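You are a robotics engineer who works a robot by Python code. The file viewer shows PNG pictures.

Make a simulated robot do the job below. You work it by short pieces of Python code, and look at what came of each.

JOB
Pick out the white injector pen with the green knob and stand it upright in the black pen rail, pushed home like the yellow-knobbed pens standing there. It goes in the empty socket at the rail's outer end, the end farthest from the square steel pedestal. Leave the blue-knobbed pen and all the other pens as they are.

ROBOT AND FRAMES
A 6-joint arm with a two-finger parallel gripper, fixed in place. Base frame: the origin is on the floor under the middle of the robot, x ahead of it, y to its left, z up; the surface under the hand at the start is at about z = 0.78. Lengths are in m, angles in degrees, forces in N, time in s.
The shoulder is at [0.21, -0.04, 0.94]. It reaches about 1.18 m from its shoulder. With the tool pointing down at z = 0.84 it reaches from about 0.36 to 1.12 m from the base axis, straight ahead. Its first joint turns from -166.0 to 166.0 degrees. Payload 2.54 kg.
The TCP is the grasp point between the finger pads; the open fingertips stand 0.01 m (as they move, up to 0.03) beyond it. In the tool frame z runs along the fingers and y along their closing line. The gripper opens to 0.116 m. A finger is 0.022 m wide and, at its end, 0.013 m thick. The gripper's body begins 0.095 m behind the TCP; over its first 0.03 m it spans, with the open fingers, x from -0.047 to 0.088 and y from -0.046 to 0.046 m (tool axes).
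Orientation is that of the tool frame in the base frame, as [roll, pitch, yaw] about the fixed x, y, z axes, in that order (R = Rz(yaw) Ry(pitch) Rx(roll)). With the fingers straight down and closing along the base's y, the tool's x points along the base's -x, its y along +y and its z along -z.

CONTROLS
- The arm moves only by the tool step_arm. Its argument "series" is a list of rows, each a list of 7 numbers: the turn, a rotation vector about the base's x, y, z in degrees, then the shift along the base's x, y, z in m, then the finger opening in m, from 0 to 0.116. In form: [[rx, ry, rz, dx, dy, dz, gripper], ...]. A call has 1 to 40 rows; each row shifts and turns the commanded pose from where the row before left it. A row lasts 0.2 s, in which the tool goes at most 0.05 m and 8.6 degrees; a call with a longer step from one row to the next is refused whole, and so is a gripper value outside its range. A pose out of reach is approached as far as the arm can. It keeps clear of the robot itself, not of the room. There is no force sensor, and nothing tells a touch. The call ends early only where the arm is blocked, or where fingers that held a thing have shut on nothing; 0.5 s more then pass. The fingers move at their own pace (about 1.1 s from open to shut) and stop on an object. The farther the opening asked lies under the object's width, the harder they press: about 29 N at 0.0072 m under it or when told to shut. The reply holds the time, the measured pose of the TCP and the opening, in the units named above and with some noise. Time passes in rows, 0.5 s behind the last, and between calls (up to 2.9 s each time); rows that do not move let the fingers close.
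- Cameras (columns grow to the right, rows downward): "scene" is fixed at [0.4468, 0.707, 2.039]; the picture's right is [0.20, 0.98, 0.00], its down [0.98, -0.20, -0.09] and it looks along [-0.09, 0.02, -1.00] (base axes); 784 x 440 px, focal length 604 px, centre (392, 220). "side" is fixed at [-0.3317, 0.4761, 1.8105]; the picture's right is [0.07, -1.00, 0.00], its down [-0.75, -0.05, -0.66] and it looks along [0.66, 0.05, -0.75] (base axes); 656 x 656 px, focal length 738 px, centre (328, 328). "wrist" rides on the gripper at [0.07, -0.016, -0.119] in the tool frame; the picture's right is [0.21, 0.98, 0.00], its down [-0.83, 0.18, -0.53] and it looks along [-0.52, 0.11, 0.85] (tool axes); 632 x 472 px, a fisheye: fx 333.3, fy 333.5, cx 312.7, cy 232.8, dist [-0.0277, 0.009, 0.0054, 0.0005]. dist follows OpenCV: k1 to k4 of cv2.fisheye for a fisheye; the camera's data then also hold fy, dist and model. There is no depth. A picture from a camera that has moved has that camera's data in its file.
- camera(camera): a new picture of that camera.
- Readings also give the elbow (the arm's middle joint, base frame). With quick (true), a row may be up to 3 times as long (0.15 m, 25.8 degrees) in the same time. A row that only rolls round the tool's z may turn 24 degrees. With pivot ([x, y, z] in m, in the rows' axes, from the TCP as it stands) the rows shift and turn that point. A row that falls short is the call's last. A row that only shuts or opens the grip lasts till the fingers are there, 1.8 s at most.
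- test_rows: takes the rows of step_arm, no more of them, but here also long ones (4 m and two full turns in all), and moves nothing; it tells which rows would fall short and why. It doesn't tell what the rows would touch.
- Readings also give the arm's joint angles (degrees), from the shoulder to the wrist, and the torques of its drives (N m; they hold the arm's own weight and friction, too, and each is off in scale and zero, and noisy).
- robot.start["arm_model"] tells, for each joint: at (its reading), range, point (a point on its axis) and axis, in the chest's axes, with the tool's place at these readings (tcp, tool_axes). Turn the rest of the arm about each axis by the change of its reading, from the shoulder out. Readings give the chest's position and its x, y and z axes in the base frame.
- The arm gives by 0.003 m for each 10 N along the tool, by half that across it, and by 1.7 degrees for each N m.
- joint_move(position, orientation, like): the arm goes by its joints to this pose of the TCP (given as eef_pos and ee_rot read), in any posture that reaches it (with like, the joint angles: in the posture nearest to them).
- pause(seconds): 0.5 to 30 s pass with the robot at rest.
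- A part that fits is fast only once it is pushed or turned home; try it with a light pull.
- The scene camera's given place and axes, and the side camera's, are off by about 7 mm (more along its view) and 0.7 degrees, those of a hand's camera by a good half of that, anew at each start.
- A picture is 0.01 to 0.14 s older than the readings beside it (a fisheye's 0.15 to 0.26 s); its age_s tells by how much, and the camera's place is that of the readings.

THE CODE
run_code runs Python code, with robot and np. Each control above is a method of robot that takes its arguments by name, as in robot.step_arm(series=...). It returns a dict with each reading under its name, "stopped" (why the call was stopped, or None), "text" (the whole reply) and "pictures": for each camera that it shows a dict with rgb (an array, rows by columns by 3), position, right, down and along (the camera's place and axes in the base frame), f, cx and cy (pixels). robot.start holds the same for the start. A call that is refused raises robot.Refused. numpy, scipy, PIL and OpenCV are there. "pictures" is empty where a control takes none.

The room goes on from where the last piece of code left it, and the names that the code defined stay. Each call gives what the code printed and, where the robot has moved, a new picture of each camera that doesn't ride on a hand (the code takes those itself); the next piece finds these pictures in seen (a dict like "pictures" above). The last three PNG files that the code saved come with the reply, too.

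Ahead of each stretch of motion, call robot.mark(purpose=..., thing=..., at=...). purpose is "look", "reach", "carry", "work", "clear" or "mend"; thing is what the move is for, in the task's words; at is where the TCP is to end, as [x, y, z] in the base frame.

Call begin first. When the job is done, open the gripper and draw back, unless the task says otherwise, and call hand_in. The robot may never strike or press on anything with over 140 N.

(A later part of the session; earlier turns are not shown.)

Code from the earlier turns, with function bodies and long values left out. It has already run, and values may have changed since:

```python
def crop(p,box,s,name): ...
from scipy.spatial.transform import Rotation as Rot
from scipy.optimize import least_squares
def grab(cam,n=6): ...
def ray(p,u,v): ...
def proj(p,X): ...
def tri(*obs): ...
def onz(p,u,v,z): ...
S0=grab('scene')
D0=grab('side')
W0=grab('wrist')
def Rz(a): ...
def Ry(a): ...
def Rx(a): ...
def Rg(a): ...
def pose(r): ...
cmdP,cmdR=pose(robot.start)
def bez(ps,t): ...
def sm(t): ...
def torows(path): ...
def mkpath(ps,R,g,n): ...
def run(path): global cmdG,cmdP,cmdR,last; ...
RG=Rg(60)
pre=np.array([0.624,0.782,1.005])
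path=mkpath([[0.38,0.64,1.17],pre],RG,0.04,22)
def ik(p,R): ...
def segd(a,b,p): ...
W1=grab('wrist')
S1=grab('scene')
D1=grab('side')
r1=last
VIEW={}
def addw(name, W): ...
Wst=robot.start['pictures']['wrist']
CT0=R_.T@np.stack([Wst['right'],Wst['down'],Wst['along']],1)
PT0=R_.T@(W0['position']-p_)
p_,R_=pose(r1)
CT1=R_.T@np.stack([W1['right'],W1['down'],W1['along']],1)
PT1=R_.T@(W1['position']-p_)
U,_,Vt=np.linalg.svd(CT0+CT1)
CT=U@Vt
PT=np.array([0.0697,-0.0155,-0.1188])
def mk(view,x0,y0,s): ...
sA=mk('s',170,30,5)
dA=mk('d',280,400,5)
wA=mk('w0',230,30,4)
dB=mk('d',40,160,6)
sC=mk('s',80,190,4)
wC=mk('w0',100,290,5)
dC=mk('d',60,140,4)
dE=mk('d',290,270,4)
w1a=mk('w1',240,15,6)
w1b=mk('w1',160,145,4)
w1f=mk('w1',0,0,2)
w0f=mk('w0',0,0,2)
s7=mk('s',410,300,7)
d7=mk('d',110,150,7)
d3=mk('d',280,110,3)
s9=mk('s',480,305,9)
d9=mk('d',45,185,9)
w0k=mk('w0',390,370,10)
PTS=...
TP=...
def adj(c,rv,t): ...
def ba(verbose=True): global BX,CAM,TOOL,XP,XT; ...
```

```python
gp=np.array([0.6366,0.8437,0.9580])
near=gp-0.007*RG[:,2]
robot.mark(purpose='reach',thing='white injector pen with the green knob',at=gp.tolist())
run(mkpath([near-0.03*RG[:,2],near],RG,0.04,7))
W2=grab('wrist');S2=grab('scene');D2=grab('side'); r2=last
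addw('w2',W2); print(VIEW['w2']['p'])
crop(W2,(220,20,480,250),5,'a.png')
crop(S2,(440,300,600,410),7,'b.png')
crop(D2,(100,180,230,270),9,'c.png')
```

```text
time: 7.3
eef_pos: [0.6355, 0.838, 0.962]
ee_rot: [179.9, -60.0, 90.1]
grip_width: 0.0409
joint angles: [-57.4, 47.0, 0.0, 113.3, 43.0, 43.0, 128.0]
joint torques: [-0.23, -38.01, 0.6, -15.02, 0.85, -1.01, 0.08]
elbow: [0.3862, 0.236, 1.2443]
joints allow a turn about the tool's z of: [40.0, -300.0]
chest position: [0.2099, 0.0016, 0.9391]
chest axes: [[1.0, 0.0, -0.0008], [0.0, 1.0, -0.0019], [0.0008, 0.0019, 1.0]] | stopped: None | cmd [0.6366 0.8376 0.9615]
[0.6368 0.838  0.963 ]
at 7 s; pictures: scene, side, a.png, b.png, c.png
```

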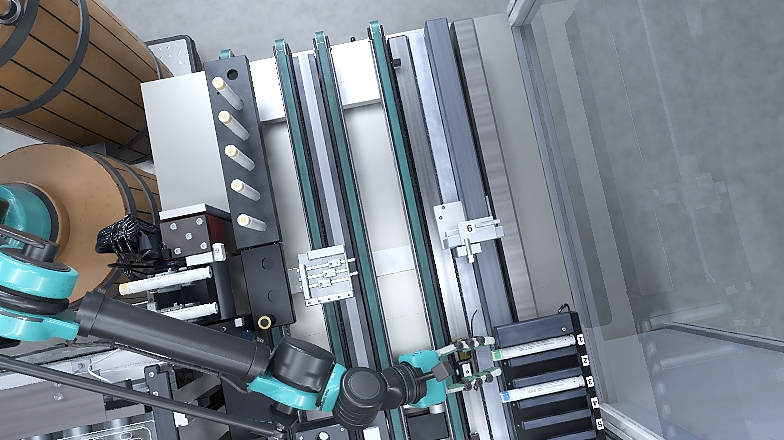

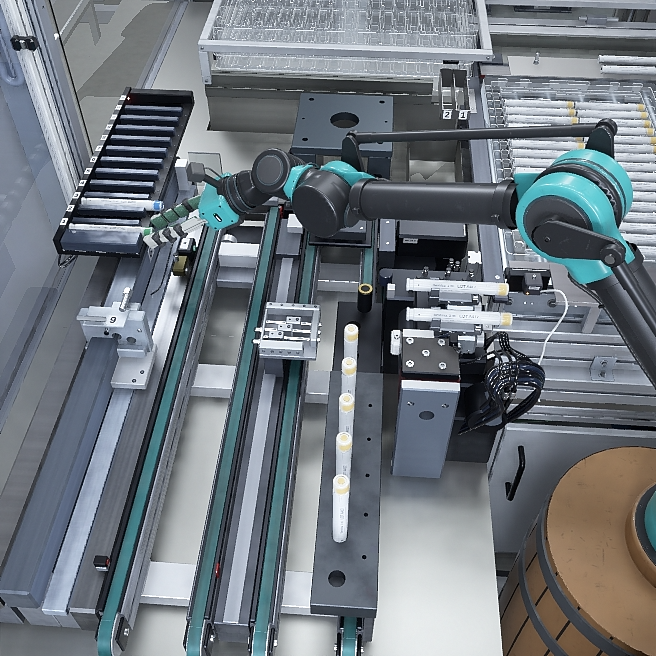

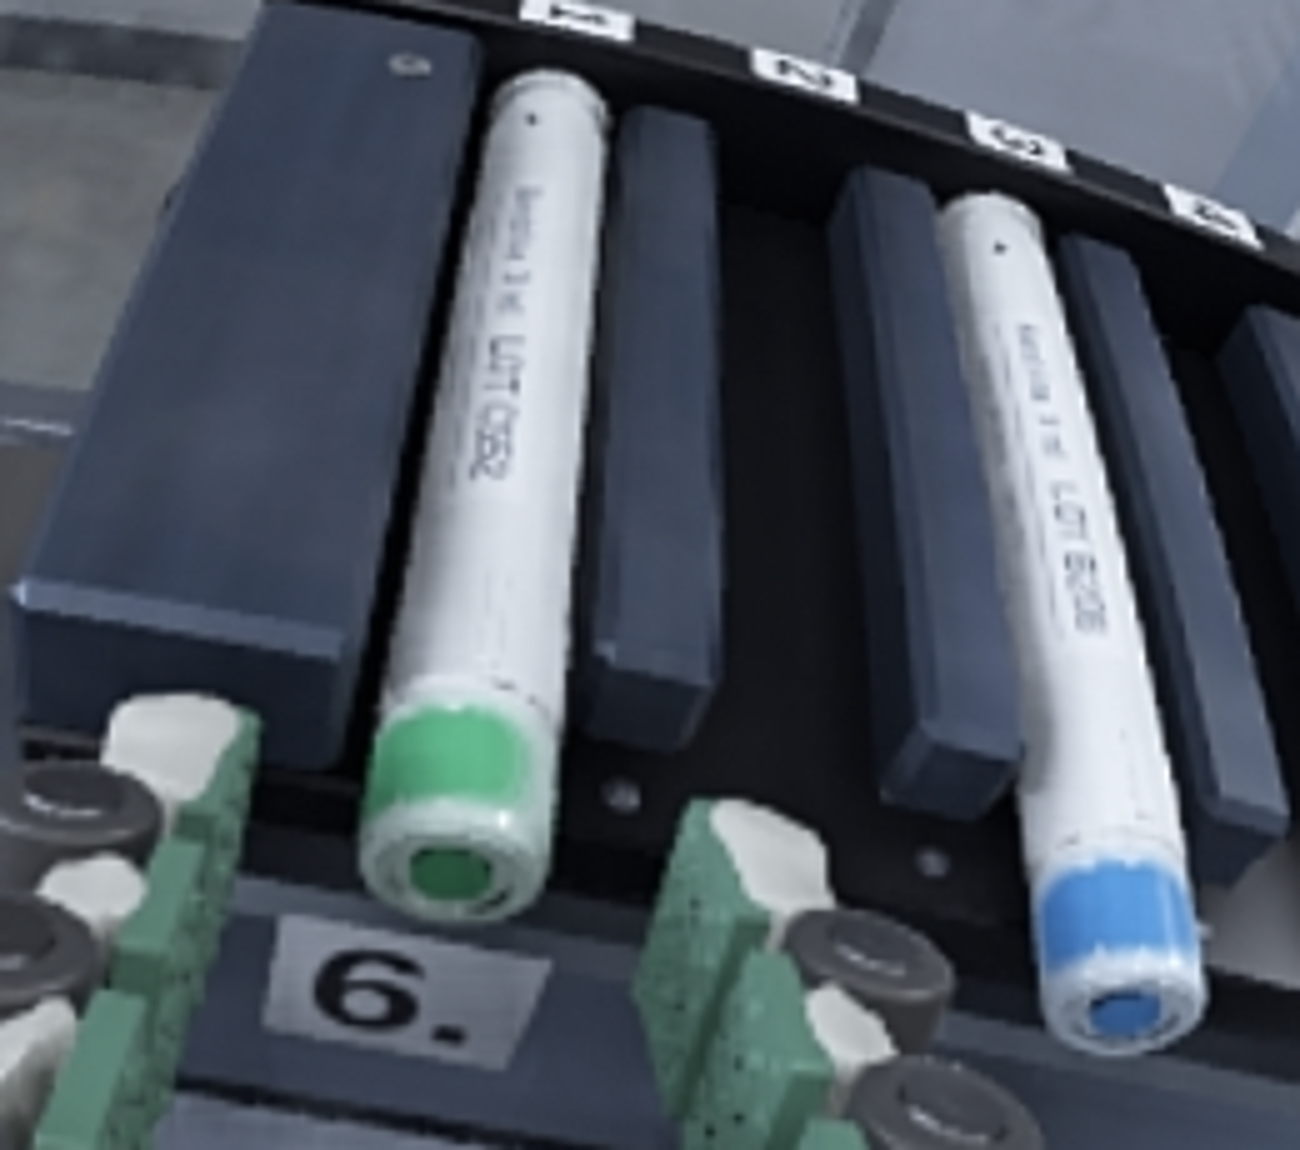

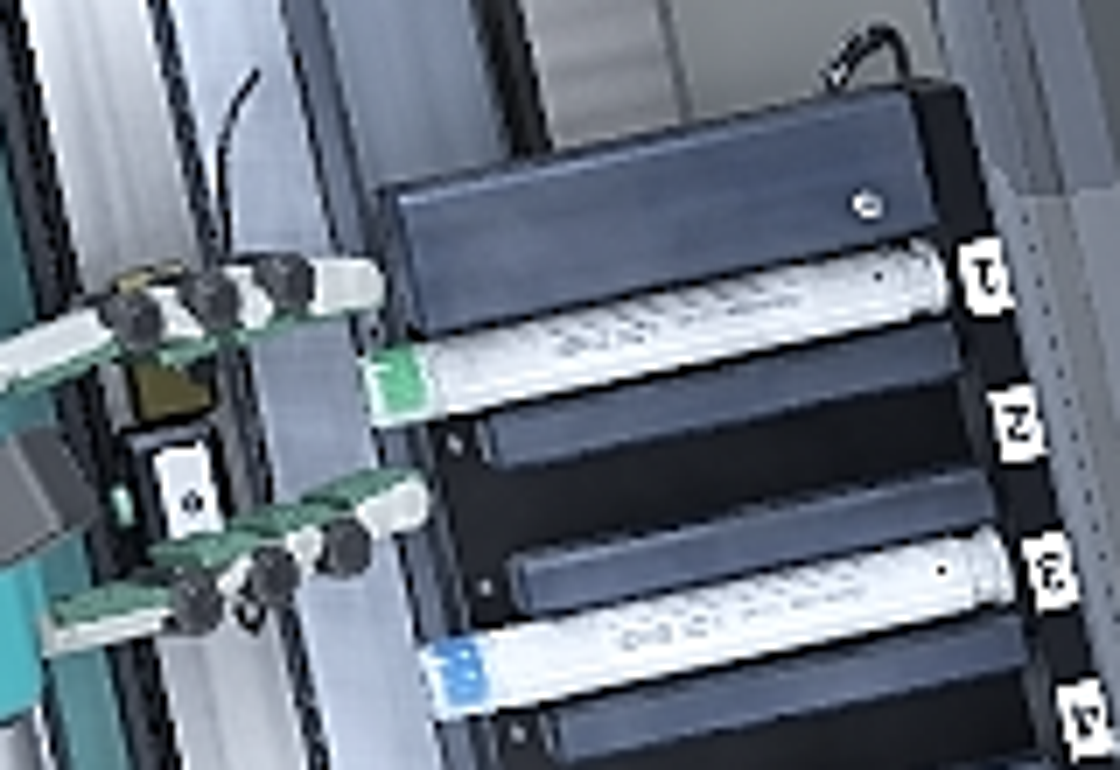

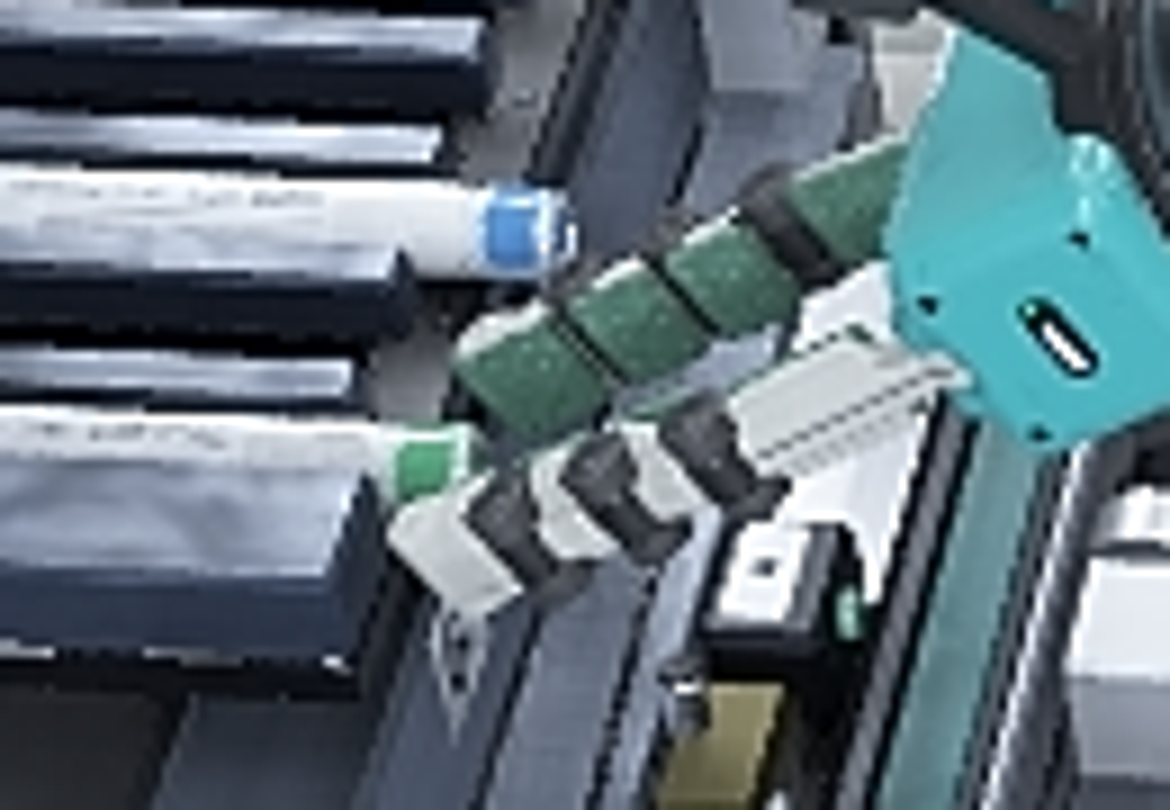

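```python
w2a=mk('w2',220,20,5); s2=mk('s',440,300,7); d2=mk('d',100,180,9)
for k,xy in dict(gk=(451,874),bk=(1126,1015),gdot=(531,120),bdot=(999,247),screw=(409,64),s1=(622,793),s2=(932,861),l1=(577,16),l2=(805,76),l3=(1016,143),l4=(1212,217),six=(408,991),blkA=(21,592),blkB=(345,645),divB=(712,682)).items(): PTS[k].append(w2a(*xy))
PTS['sens'][0]=s2(192,502)
PTS['blkF']=[w1a(408,833),w2a(328,770)]
TP['k1_2']=('w2',[w2a(69,788),s2(281,283)],[w2a(865,943),s2(344,548)])
TP['tipU2']=('w2',[w2a(257,715)],[w2a(692,801),d2(453,366)])
VIEW['w2']['p']=(VIEW['w2']['p']+pose(r2)[0]+near+[0,0.0003,.0008])/3
VIEW['w1']['p']=(VIEW['w1']['p']+pose(r1)[0]+pre+[0,0.0003,.0008])/3
VIEW['w0']['p']=(VIEW['w0']['p']+2*pose(robot.start)[0]+[0,0.0003,.0008])/3
ba()
p,R=TOOL['w2']; print('tool',p,'tip corner',p+R@(XP['tipU2']*[1,0,1]),p+R@(XP['tipU']*[1,0,1]))
for v,u,w in [w2a(328,770),w2a(30,735),w1a(408,833),w1a(135,785),w2a(620,850),w2a(620,905)]: print(onz(CAM[v],u,w,XP['s1'][2]-0.0005))
```

```text
cost 47.25467797275956
[[ 0.0015 -0.0099 -0.0002  0.0007  0.0073 -0.0006]
 [ 0.0019 -0.0068  0.0014 -0.0025  0.0029 -0.0045]
 [-0.0049  0.0011  0.0024 -0.0026  0.0016  0.0017]
 [ 0.0005  0.0004 -0.0002  0.     -0.0002  0.0001]
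 [-0.0007  0.     -0.0007 -0.0002  0.0003 -0.0009]
 [ 0.0004 -0.0003  0.0003  0.0002 -0.0002  0.0007]]
sock [0.0377 0.4966 0.9344] [0.4 0.3 0.1]
p1 [0.0954 0.4966 1.0668] [0.1 0.2 0.2]
p2 [0.1532 0.4967 1.0675] [0.2 0.1 0.3]
p3 [0.2108 0.4968 1.0676] [0.2 0.7 0.4]
p4 [0.2685 0.4969 1.0679] [0.1 0.4 0.3]
p5 [0.3262 0.4973 1.0685] [0.2 0.6 0.5]
h1 [0.0678 0.4644 0.9337] [0.7 0.4 0.2]
h2 [0.1272 0.4646 0.9305] [0.1 0.2]
h3 [0.1865 0.4648 0.9284] [0.2 0.2]
c1 [0.0049 0.4473 0.9335] [1.7 0.4 0.7]
c2 [0.005  0.5258 0.9315] [0.1 0.9 1.7]
sc [0.3295 0.3931 1.0235] [0.2 0.6 0.5]
sc1 [0.3086 0.3708 1.0232] [0.6 0.4 0.7]
sc2 [0.3086 0.4152 1.023 ] [0.1 0.5 0.4]
brass [0.4983 0.4815 0.9737] [0.4 0.1 0.4]
fixA [0.4849 0.5537 0.9461] [0.4 1.3 2.3]
fixB [0.4851 0.6396 0.9446] [0.1 0.4 1. ]
pal [0.719  0.5715 0.9109] [0.1 0.1]
pal2 [0.7193 0.4953 0.9104] [0.3 0.3]
sens [0.6642 0.8168 0.9016] [0.6 0.4 0.3]
nine [0.4077 0.8664 0.9695] [2.5 0.7 1.3]
gk [0.637  0.8617 0.9476] [0.4 1.6 0.3 0.2 0.3]
bk [0.7116 0.862  0.947 ] [1.3 1.5 0.5 0.2]
gdot [0.6333 0.9942 0.9557] [0.1 0.3 0.2]
bdot [0.7073 0.9937 0.9563] [0.  0.4 0.3]
screw [0.614  0.994  0.9612] [0.2 0.1 0.3 0.1]
s1 [0.6555 0.8829 0.9389] [0.5 0.3 0.1]
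s2 [0.6929 0.8832 0.9387] [0.3 0.4 0.8 0.3]
l1 [0.6372 1.0184 0.9636] [0.3 0.4 0.3 0. ]
l2 [0.6742 1.0183 0.9634] [0.2 0.5 0.4 0.4]
l3 [0.7112 1.0185 0.9635] [0.4 0.3 0.4 0.2]
l4 [0.7485 1.0186 0.9635] [0.3 0.2 0.4 0.4]
six [0.6383 0.8743 0.9024] [0.5 0.6 0.4 0.7]
blkA [0.5904 0.8782 0.9591] [1.9 2.2 0.3 0.6]
blkB [0.6229 0.8785 0.9587] [3.5 0.5 0.6 0.5]
divB [0.6615 0.8899 0.9529] [0.7 2.4 1.1 1.4]
red [1.0522 1.0088 0.9581] [0.1 0.1]
blkF [0.6237 0.8768 0.9405] [1.  0.7]
k1_0 [ 0.0117  0.0708 -0.0165] [0.1 0.1 0.4 0.8]
k2_0 [ 0.0116  0.0713 -0.0405] [1.3 0.6 1.2 0.3]
k3_0 [ 0.0114  0.0723 -0.0644] [1.3 0.6 1.1 0.6]
k1_1 [0.0123 0.033  0.0024] [0.5 1.9 0.9 0.3]
k2_1 [ 0.0128  0.0332 -0.0225] [0.3 0.7 0.3 0.6]
k3_1 [ 0.013   0.0339 -0.0461] [0.3 1.7 0.3 0.3]
tipU [0.011  0.0211 0.0291] [1.1 0.8 0.6 0.3 0.6]
tipL [-0.0108  0.0216  0.0292] [0.1 0.3]
k1_2 [0.0124 0.0329 0.002 ] [0.7 2.3 0.9 0.5]
tipU2 [0.0107 0.0211 0.0298] [1.  1.2 0.7]
tool [0.6365 0.8378 0.9631] tip corner [0.6365 0.8689 0.9574] [0.6365 0.8685 0.9581]
[0.6235 0.8786 0.9384]
[0.5914 0.8764 0.9384]
[0.6243 0.8783 0.9384]
[0.5904 0.8778 0.9384]
[0.6557 0.8755 0.9384]
[0.6561 0.8685 0.9384]
at 7 s; pictures: none, as the robot has not moved
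```

```python
gp=cmdP+np.array([0.0004,0.0067,-0.0045])
robot.mark(purpose='reach',thing='white injector pen with the green knob',at=gp.tolist())
path=mkpath([gp],RG,0.03,3)+[(gp,RG,0.0)]*2
run(path)
W3=grab('wrist');S3=grab('scene');D3=grab('side'); r3=last
crop(W3,(220,10,480,250),5,'a.png')
crop(S3,(440,300,600,410),7,'b.png')
crop(D3,(60,180,230,270),7,'c.png')
```

```text
time: 8.8
eef_pos: [0.6366, 0.8444, 0.9569]
ee_rot: [-179.8, -59.6, 89.8]
grip_width: 0.0184
joint angles: [-57.5, 48.0, 0.0, 113.0, 42.8, 43.1, 128.3]
joint torques: [0.09, -38.07, 0.62, -14.78, 0.8, -1.14, 0.1]
elbow: [0.386, 0.2402, 1.2376]
joints allow a turn about the tool's z of: [40.0, -300.0]
chest position: [0.2099, 0.0015, 0.9391]
chest axes: [[1.0, 0.0, -0.0008], [0.0, 1.0, -0.0018], [0.0008, 0.0018, 1.0]] | stopped: None | cmd [0.637  0.8443 0.957 ]
at 9 s; pictures: scene, side, a.png, b.png, c.png
```

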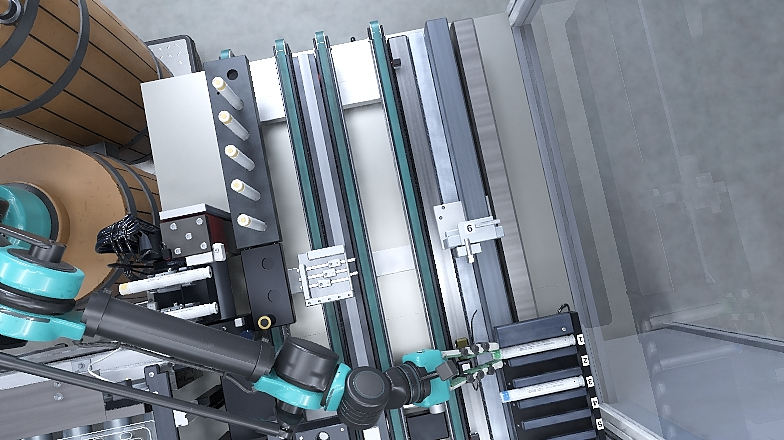

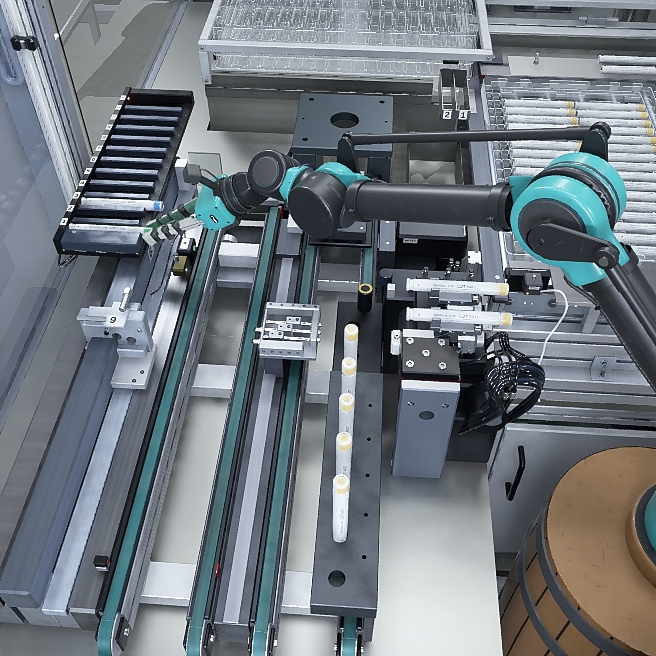

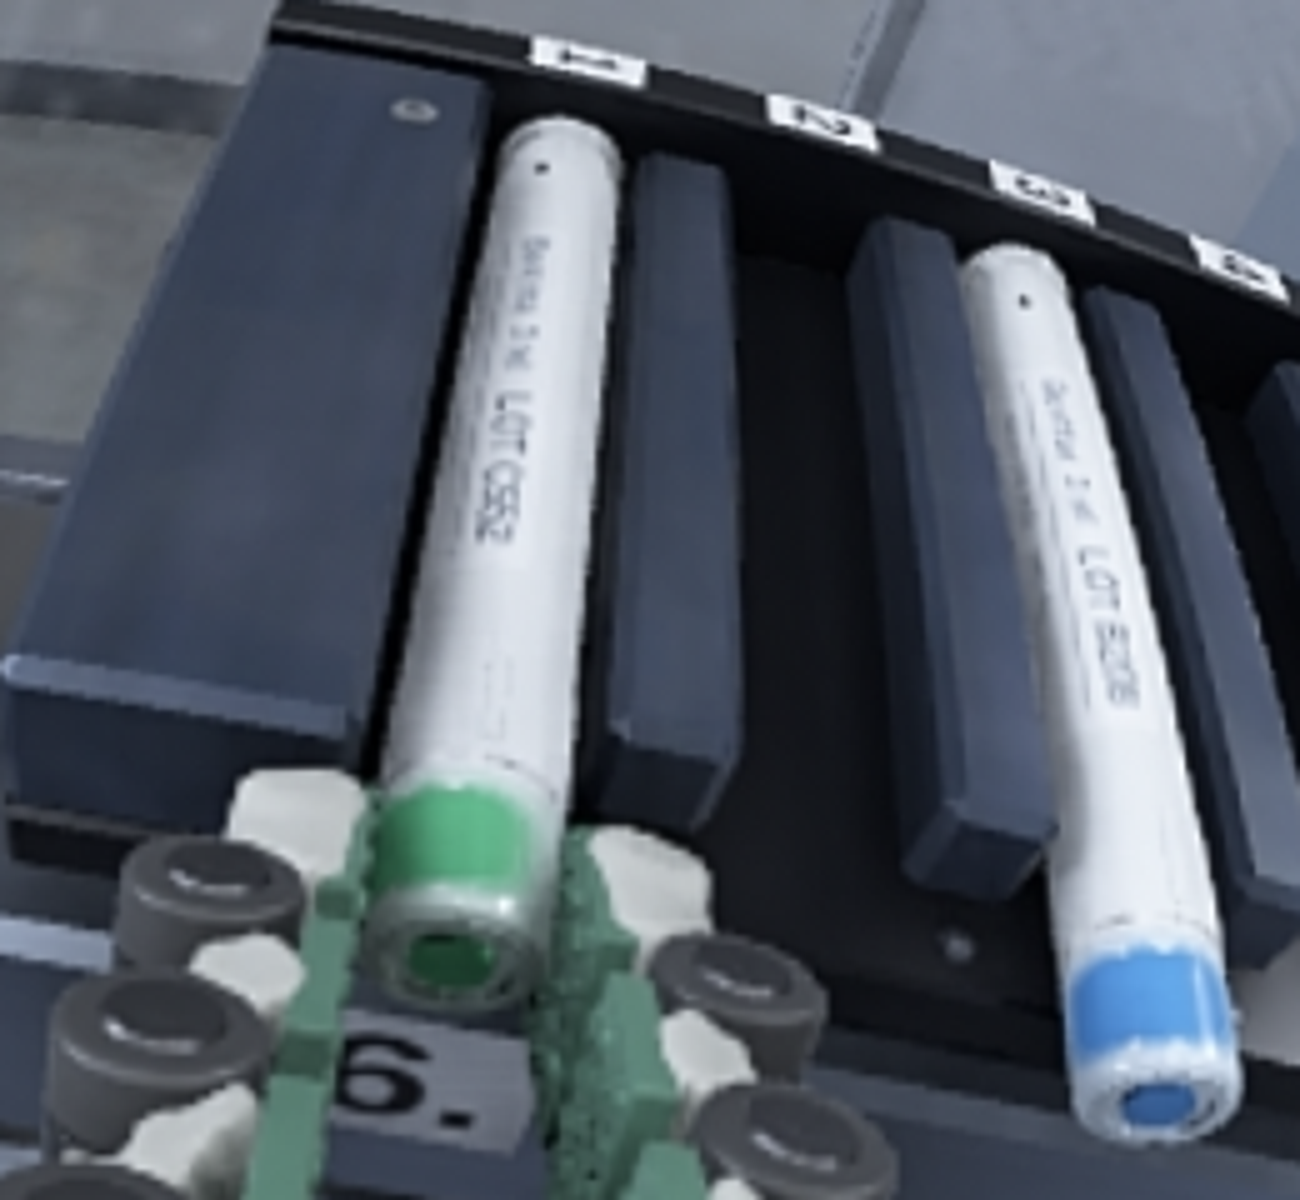

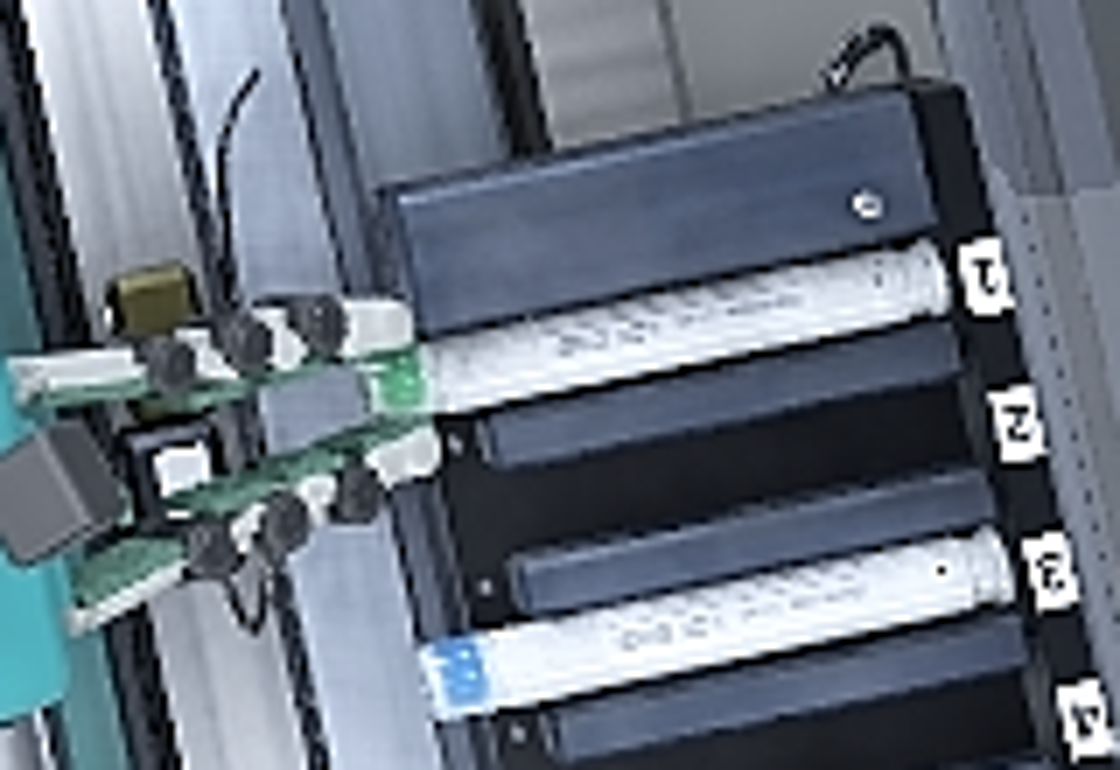

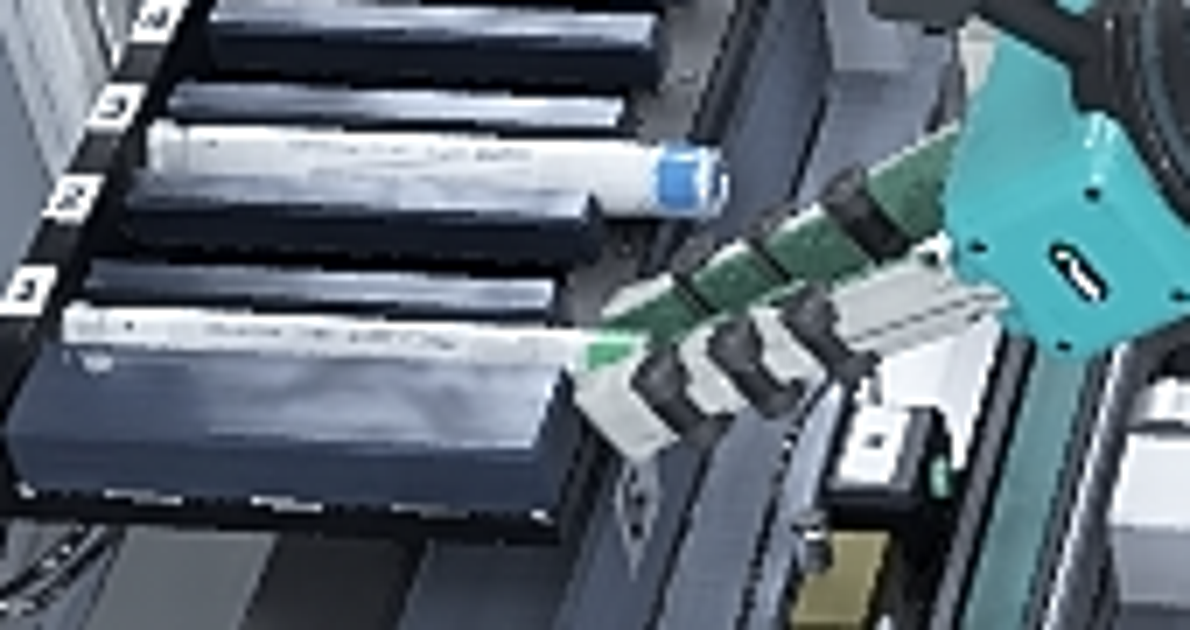

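```python
up=cmdP+np.array([0,-0.008,0.03])
robot.mark(purpose='carry',thing='white injector pen with the green knob',at=up.tolist())
run(mkpath([up],RG,0.0,5))
W4=grab('wrist');S4=grab('scene');D4=grab('side'); r4=last
crop(W4,(220,10,480,250),5,'a.png')
crop(S4,(440,300,600,410),7,'b.png')
crop(D4,(55,170,225,260),7,'c.png')
```

```text
time: 10.2
eef_pos: [0.637, 0.8363, 0.988]
ee_rot: [-179.9, -60.1, 90.0]
grip_width: 0.0184
joint angles: [-57.2, 45.5, 0.0, 110.6, 43.3, 43.1, 127.8]
joint torques: [0.41, -37.46, 0.67, -15.22, 1.02, -1.02, 0.02]
elbow: [0.3847, 0.2313, 1.251]
joints allow a turn about the tool's z of: [40.0, -300.0]
chest position: [0.21, 0.0015, 0.9391]
chest axes: [[1.0, 0.0, -0.0008], [0.0, 1.0, -0.0019], [0.0008, 0.0019, 1.0]] | stopped: None | cmd [0.637  0.8363 0.987 ]
at 10 s; pictures: scene, side, a.png, b.png, c.png
```

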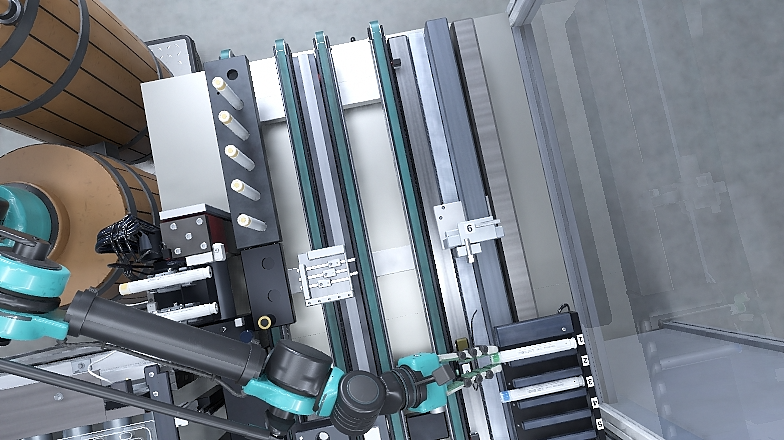

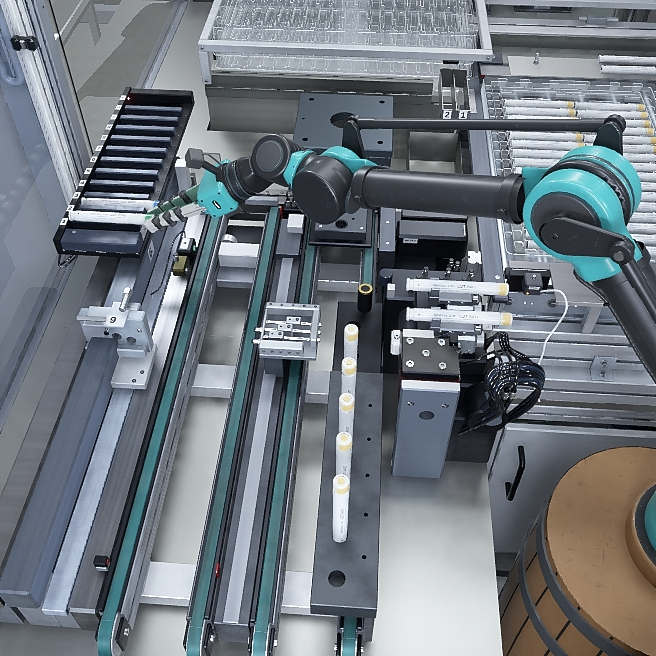

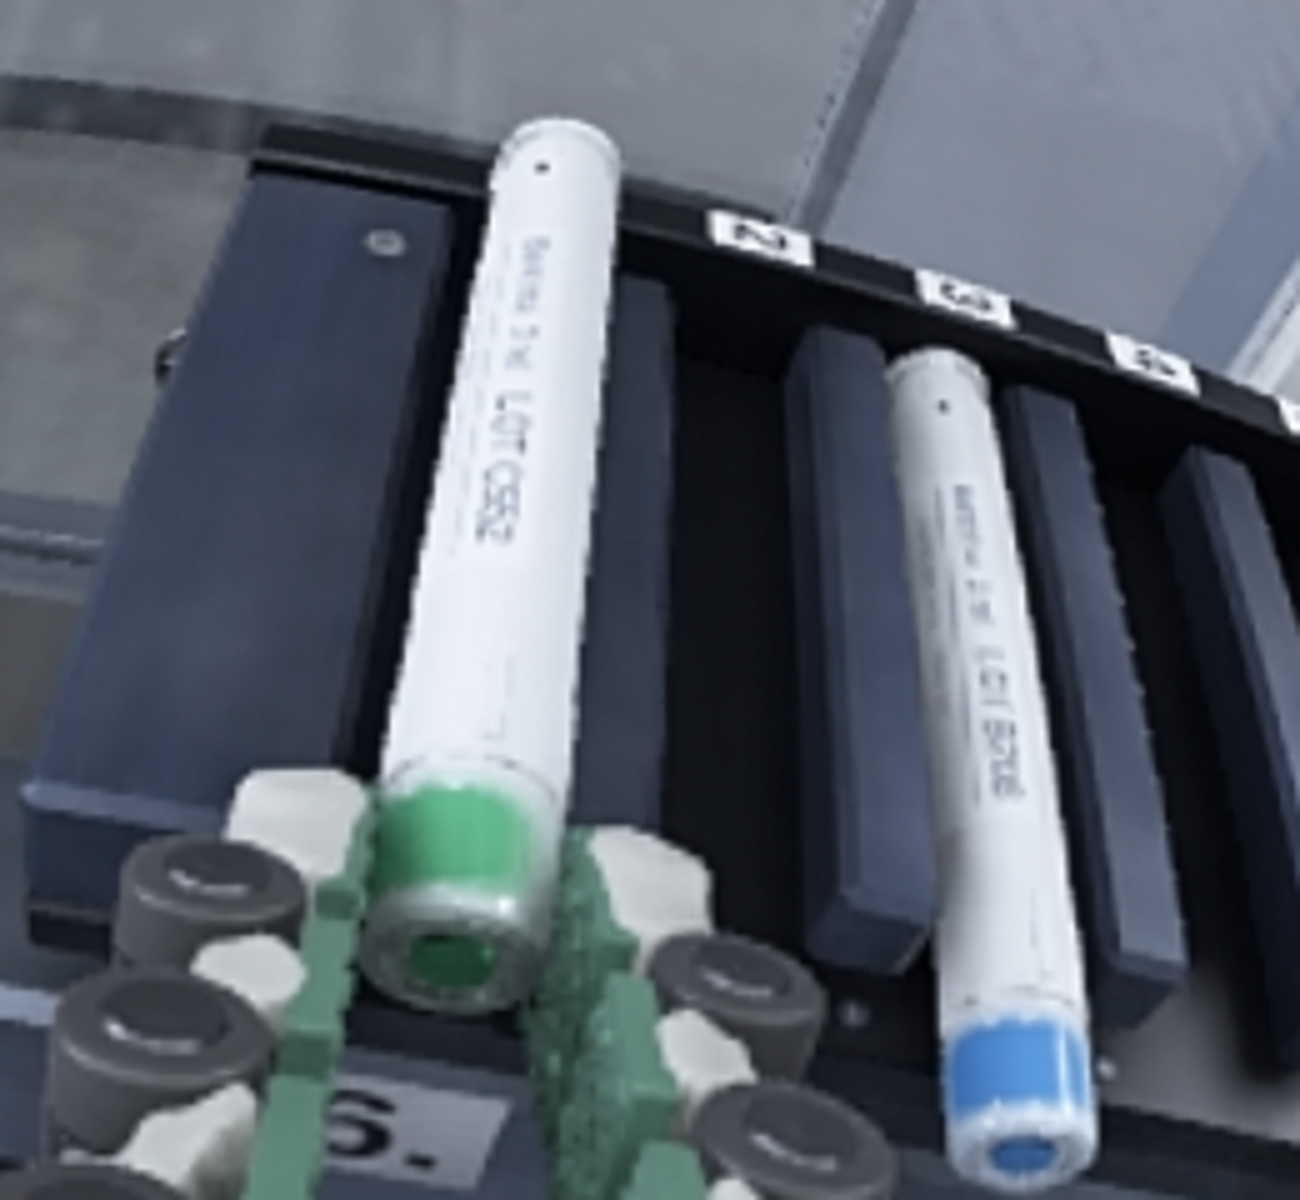

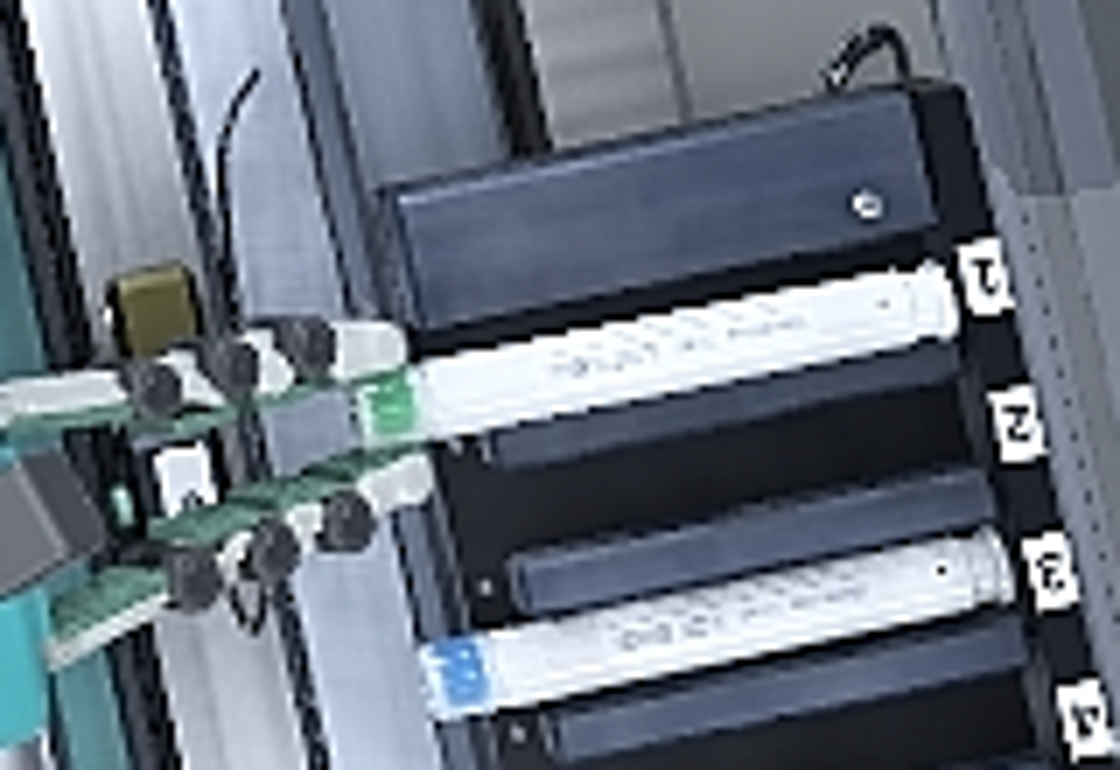

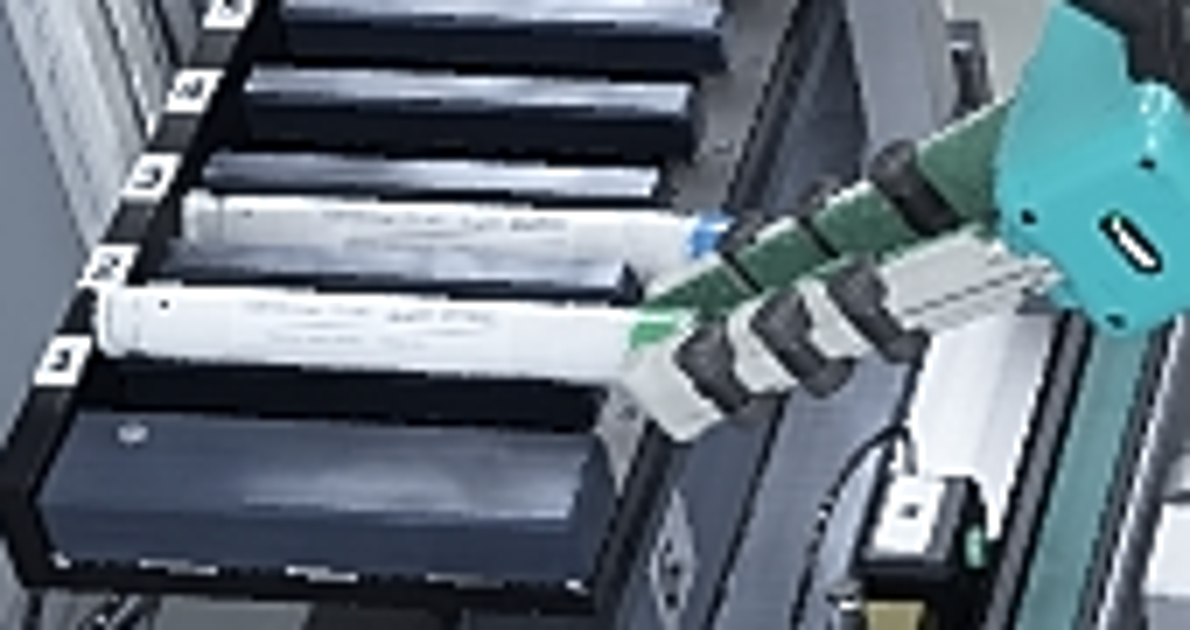

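```python
OFF=np.array([-0.0002,0.0002,0.0009])
def addv(n,W,r,c):
    addw(n,W); print(n,VIEW[n]['p']-c,pose(r)[0]-c); VIEW[n]['p']=(VIEW[n]['p']+pose(r)[0]+2*(c+OFF))/4
addv('w3',W3,r3,gp); addv('w4',W4,r4,up)
w3a=mk('w3',220,10,5);w4a=mk('w4',220,10,5)
for k,xy in dict(bk=(1156,1104),bdot=(1023,301),screw=(414,109),s2=(957,945),l1=(588,62),l2=(822,122),l3=(1041,193),l4=(1240,268),six=(409,1081),blkA=(10,667),blkB=(352,718)).items(): PTS[k].append(w3a(*xy))
for k,xy in dict(bk=(1023,1158),bdot=(943,406),screw=(384,242),s2=(852,1014),l2=(760,237),l3=(965,298),l4=(1153,365),blkA=(28,792)).items(): PTS[k].append(w4a(*xy))
ba(False)
d4=mk('d',55,170,7)
def T3(*o): return tri(*[(CAM[v],u,w) for v,u,w in o])
p,R=TOOL['w4']
dot,e=T3(w4a(542,167),s2(884,304),d4(163,304)); print('dot',dot,e,R.T@(dot-p),'orig',XP['gdot'],XP['gk'])
tip,e=T3(s2(951,300),d4(100,321)); print('tip',tip,e,R.T@(tip-p))
print({k:XP[k] for k in['sock','p1','p2','p3','p4','p5']})
# wrist camera in the tool frame
def toolcam():
    M=Rot.from_rotvec(BX[12:15]).as_matrix()@CT; q=dict(W4); q['position']=PT+BX[15:18]; q['right'],q['down'],q['along']=M.T; return q
WT=toolcam()
from scipy.ndimage import map_coordinates
def edge(img,a,b,n=81):
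    t=np.linspace(0,1,n); P=np.outer(1-t,a)+np.outer(t,b); g=map_coordinates(img,[P[:,1],P[:,0]],order=3,mode='nearest')
    d=np.abs(np.gradient(g)); i=np.argmax(d); w=np.clip(d-0.5*d[i],0,None)*(abs(np.arange(n)-i)<n/6); return (P*w[:,None]).sum(0)/w.sum()
g4=W4['rgb'].mean(2); g3=W3['rgb'].mean(2)
E=[]
for Y in range(200,760,40):
    xl=np.interp(Y,[180,780],[490,385]); xr=np.interp(Y,[180,780],[620,570])
    for X in(xl,xr):
        u,v=w4a(X,Y)[1:]; E.append(edge(g4,[u-4,v],[u+4,v]))
E=np.array(E); rays=np.array([ray(WT,*e)[1] for e in E]); o=WT['position']
kd=ray(WT,*w4a(451,961)[1:])[1]
for rad in[0.009,0.00925,0.0095,0.0098]:
    def f(x):
        K=o+kd*x[0]; a=np.array([np.sin(x[1]),x[2],np.cos(x[1])]); a/=np.linalg.norm(a); n=np.cross(rays,a); n/=np.linalg.norm(n,axis=1)[:,None]
        return (abs(n@(K-o))-rad)*1000
    s=least_squares(f,[0.155,0.52,0]); print(rad,o+kd*s.x[0],np.degrees(s.x[1:]),s.fun.std())
p3,R3=TOOL['w3']; print('knob by BA',R3.T@(XP['gk']-p3),R3.T@[0,1,0],R3.T@(XP['gdot']-p3))
```

```text
w3 [0.001  0.0006 0.0013] [-0.0004  0.0001 -0.0001]
w4 [0.0006 0.0001 0.0013] [ 0.    -0.     0.001]
cost 55.34041898372241
[[ 0.0017 -0.0102 -0.0003  0.0006  0.0072 -0.0003]
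 [ 0.002  -0.007   0.0013 -0.0029  0.0029 -0.0046]
 [-0.005   0.0008  0.0024 -0.0024  0.0016  0.0021]
 [ 0.0005  0.0004 -0.0003  0.     -0.0002  0.0001]
 [-0.0007 -0.0002 -0.0009  0.0001  0.0001 -0.0011]
 [ 0.0006 -0.0004  0.0002  0.0005 -0.0004  0.0005]
 [ 0.0009 -0.0003  0.0004 -0.0008  0.0001  0.001 ]
 [-0.0012  0.0005 -0.0002 -0.      0.0004 -0.0006]]
dot [0.635  0.9866 0.9849] [0.0004, 0.0003, 0.0003] [ 0.0727 -0.0019  0.131 ] orig [0.6337 0.9945 0.9553] [0.6373 0.8619 0.9473]
tip [0.6393 1.0061 0.9751] [0.0002, 0.0002] [0.074  0.0024 0.1528]
{'sock': array([0.0376, 0.4966, 0.9339]), 'p1': array([0.0954, 0.4967, 1.0663]), 'p2': array([0.1532, 0.4967, 1.0671]), 'p3': array([0.2109, 0.4968, 1.0672]), 'p4': array([0.2685, 0.4969, 1.0675]), 'p5': array([0.3263, 0.4972, 1.0681])}
0.009 [ 0.0022 -0.0002  0.0139] [28.5555  0.3989] 0.1336492173990264
0.00925 [0.0004 0.0001 0.0176] [28.5555  0.3989] 0.13736169566137627
0.0095 [-0.0014  0.0005  0.0212] [28.5555  0.3989] 0.14107417392067562
0.0098 [-0.0036  0.001   0.0256] [28.5555  0.3989] 0.1455291478340266
knob by BA [-0.0012  0.0011  0.0206] [0.5033 0.001  0.8641] [ 0.0724 -0.0024  0.1312]
at 10 s; pictures: none, as the robot has not moved
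```

```python
KT=np.array([-0.0013,0.0005,0.0210]); AT=np.array([0.500,0.007,0.866]); AT/=np.linalg.norm(AT); LEN=0.151; TT=KT+LEN*AT
def upright(R):
    a=R@AT; v=np.cross(a,[0,0,-1.]); return Rot.from_rotvec(v).as_matrix()@R
RI=upright(Rz(90)@Rx(-90)@RG); print(RI,RI@AT)
sock=XP['sock']
hov=sock+[0,0,0.035]-RI@TT-OFF; print(hov)
path=mkpath([[0.62,0.78,1.16],[0.10,0.72,1.27],[hov[0]-0.02,0.53,1.21],hov],RI,0.0,32)
rows=np.array(torows(path)); print(np.linalg.norm(rows[:,:3],axis=1).max(),np.linalg.norm(rows[:,3:6],axis=1).max())
ypts=[np.array([XP[k][0],XP[k][1],z]) for k in['p1','p2','p3','p4','p5'] for z in np.linspace(.935,1.067,10)]
for p,R,g in path[1::2]:
    k=ik(p,R); print(p.round(3),'tip',(p+R@TT).round(3),k['j'].round(),round(k['pv'][2],3),round(min(segd(p,p+R@TT,o) for o in ypts),3))
print(robot.test_rows(series=rows.tolist())['text'])
```

```text
[[-0.866   0.      0.5   ]
 [-0.0035  1.     -0.0061]
 [-0.5    -0.007  -0.866 ]] [-0.  0. -1.]
[0.0262 0.496  1.1365]
5.628548173012216 0.05125450884650861
[0.636 0.834 0.995] tip [0.635 1.002 0.981] [ 43.  44. 127.] 1.12 0.457
[0.629 0.827 1.016] tip [0.622 0.994 0.995] [ 41.  46. 126.] 1.15 0.447
[0.608 0.815 1.047] tip [0.593 0.98  1.016] [ 37.  48. 124.] 1.193 0.425
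[0.566 0.799 1.084] tip [0.542 0.96  1.039] [ 32.  51. 123.] 1.246 0.386
[0.502 0.778 1.123] tip [0.468 0.931 1.06 ] [ 24.  53. 123.] 1.301 0.335
[0.419 0.751 1.157] tip [0.377 0.893 1.076] [ 16.  56. 125.] 1.353 0.285
[0.326 0.718 1.184] tip [0.279 0.845 1.083] [  6.  60. 128.] 1.396 0.25
[0.236 0.681 1.201] tip [0.188 0.79  1.082] [ -2.  66. 131.] 1.425 0.229
[0.157 0.64  1.208] tip [0.112 0.73  1.071] [ -9.  73. 133.] 1.439 0.197
[0.096 0.601 1.204] tip [0.059 0.67  1.055] [-14.  80. 133.] 1.439 0.153
[0.056 0.565 1.193] tip [0.028 0.615 1.034] [-17.  88. 131.] 1.427 0.117
[0.034 0.536 1.178] tip [0.018 0.569 1.013] [-20.  94. 128.] 1.408 0.093
[0.026 0.516 1.162] tip [0.019 0.535 0.995] [-22.  98. 124.] 1.386 0.079
[0.024 0.504 1.149] tip [0.027 0.512 0.98 ] [-24. 102. 120.] 1.367 0.07
[0.025 0.498 1.14 ] tip [0.035 0.5   0.971] [-26. 104. 117.] 1.354 0.061
[0.026 0.496 1.137] tip [0.038 0.496 0.968] [-26. 105. 116.] 1.349 0.058
every row is in reach
at 10 s; pictures: scene, side
```

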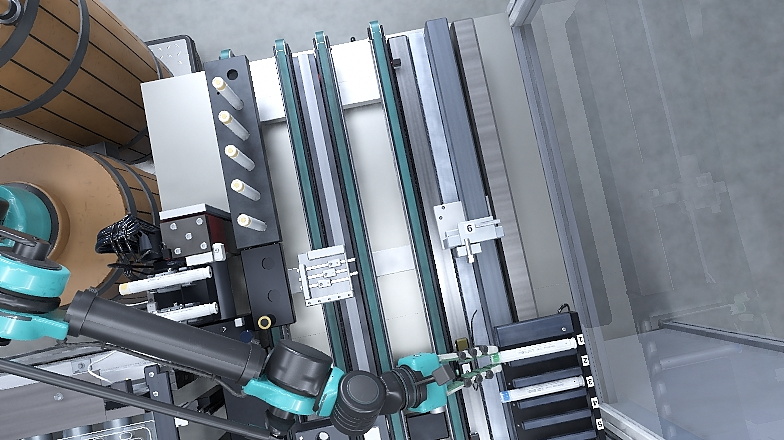

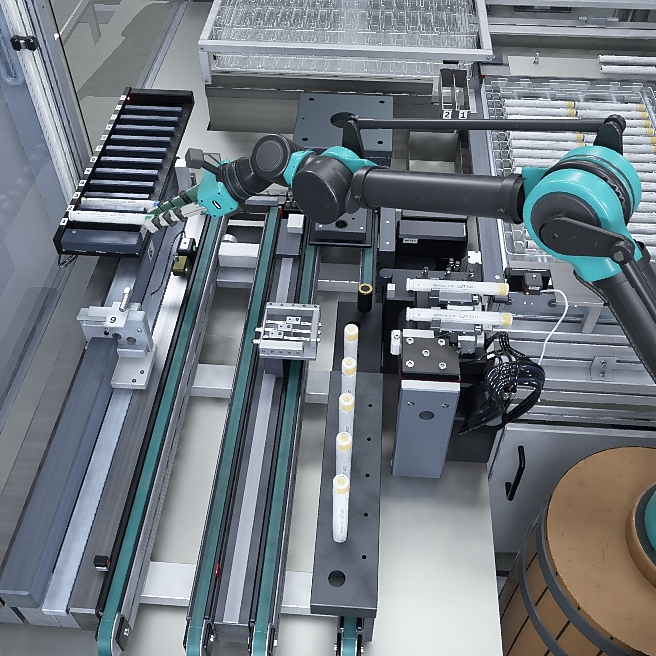

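```python
path=mkpath([[0.62,0.78,1.16],[0.10,0.72,1.25],[hov[0]-0.01,0.53,1.20],hov],RI,0.0,36)
robot.mark(purpose='carry',thing='white injector pen with the green knob',at=hov.tolist())
run(path)
W5=grab('wrist');S5=grab('scene');D5=grab('side'); r5=last
addv('w5',W5,r5,hov)
crop(W5,(0,0,632,472),2,'a.png')
crop(W5,(270,0,400,110),9,'b.png')
crop(S5,(180,10,280,130),9,'c.png')
```

```text
time: 18.2
eef_pos: [0.0263, 0.4969, 1.138]
ee_rot: [-179.9, 30.1, -180.0]
grip_width: 0.0184
joint angles: [-119.8, 15.9, 0.0, 92.4, -26.7, 104.5, 116.4]
joint torques: [0.1, -22.98, 0.68, -14.54, -0.91, 0.4, 0.05]
elbow: [0.1478, 0.067, 1.3686]
joints allow a turn about the tool's z of: [50.0, -280.0]
chest position: [0.2094, 0.0009, 0.9393]
chest axes: [[1.0, 0.0, -0.0002], [0.0, 1.0, -0.0011], [0.0002, 0.0011, 1.0]] | stopped: None | cmd [0.0262 0.496  1.1365]
w5 [-0.    -0.     0.001] [0.0001 0.0009 0.0015]
at 18 s; pictures: scene, side, a.png, b.png, c.png
```

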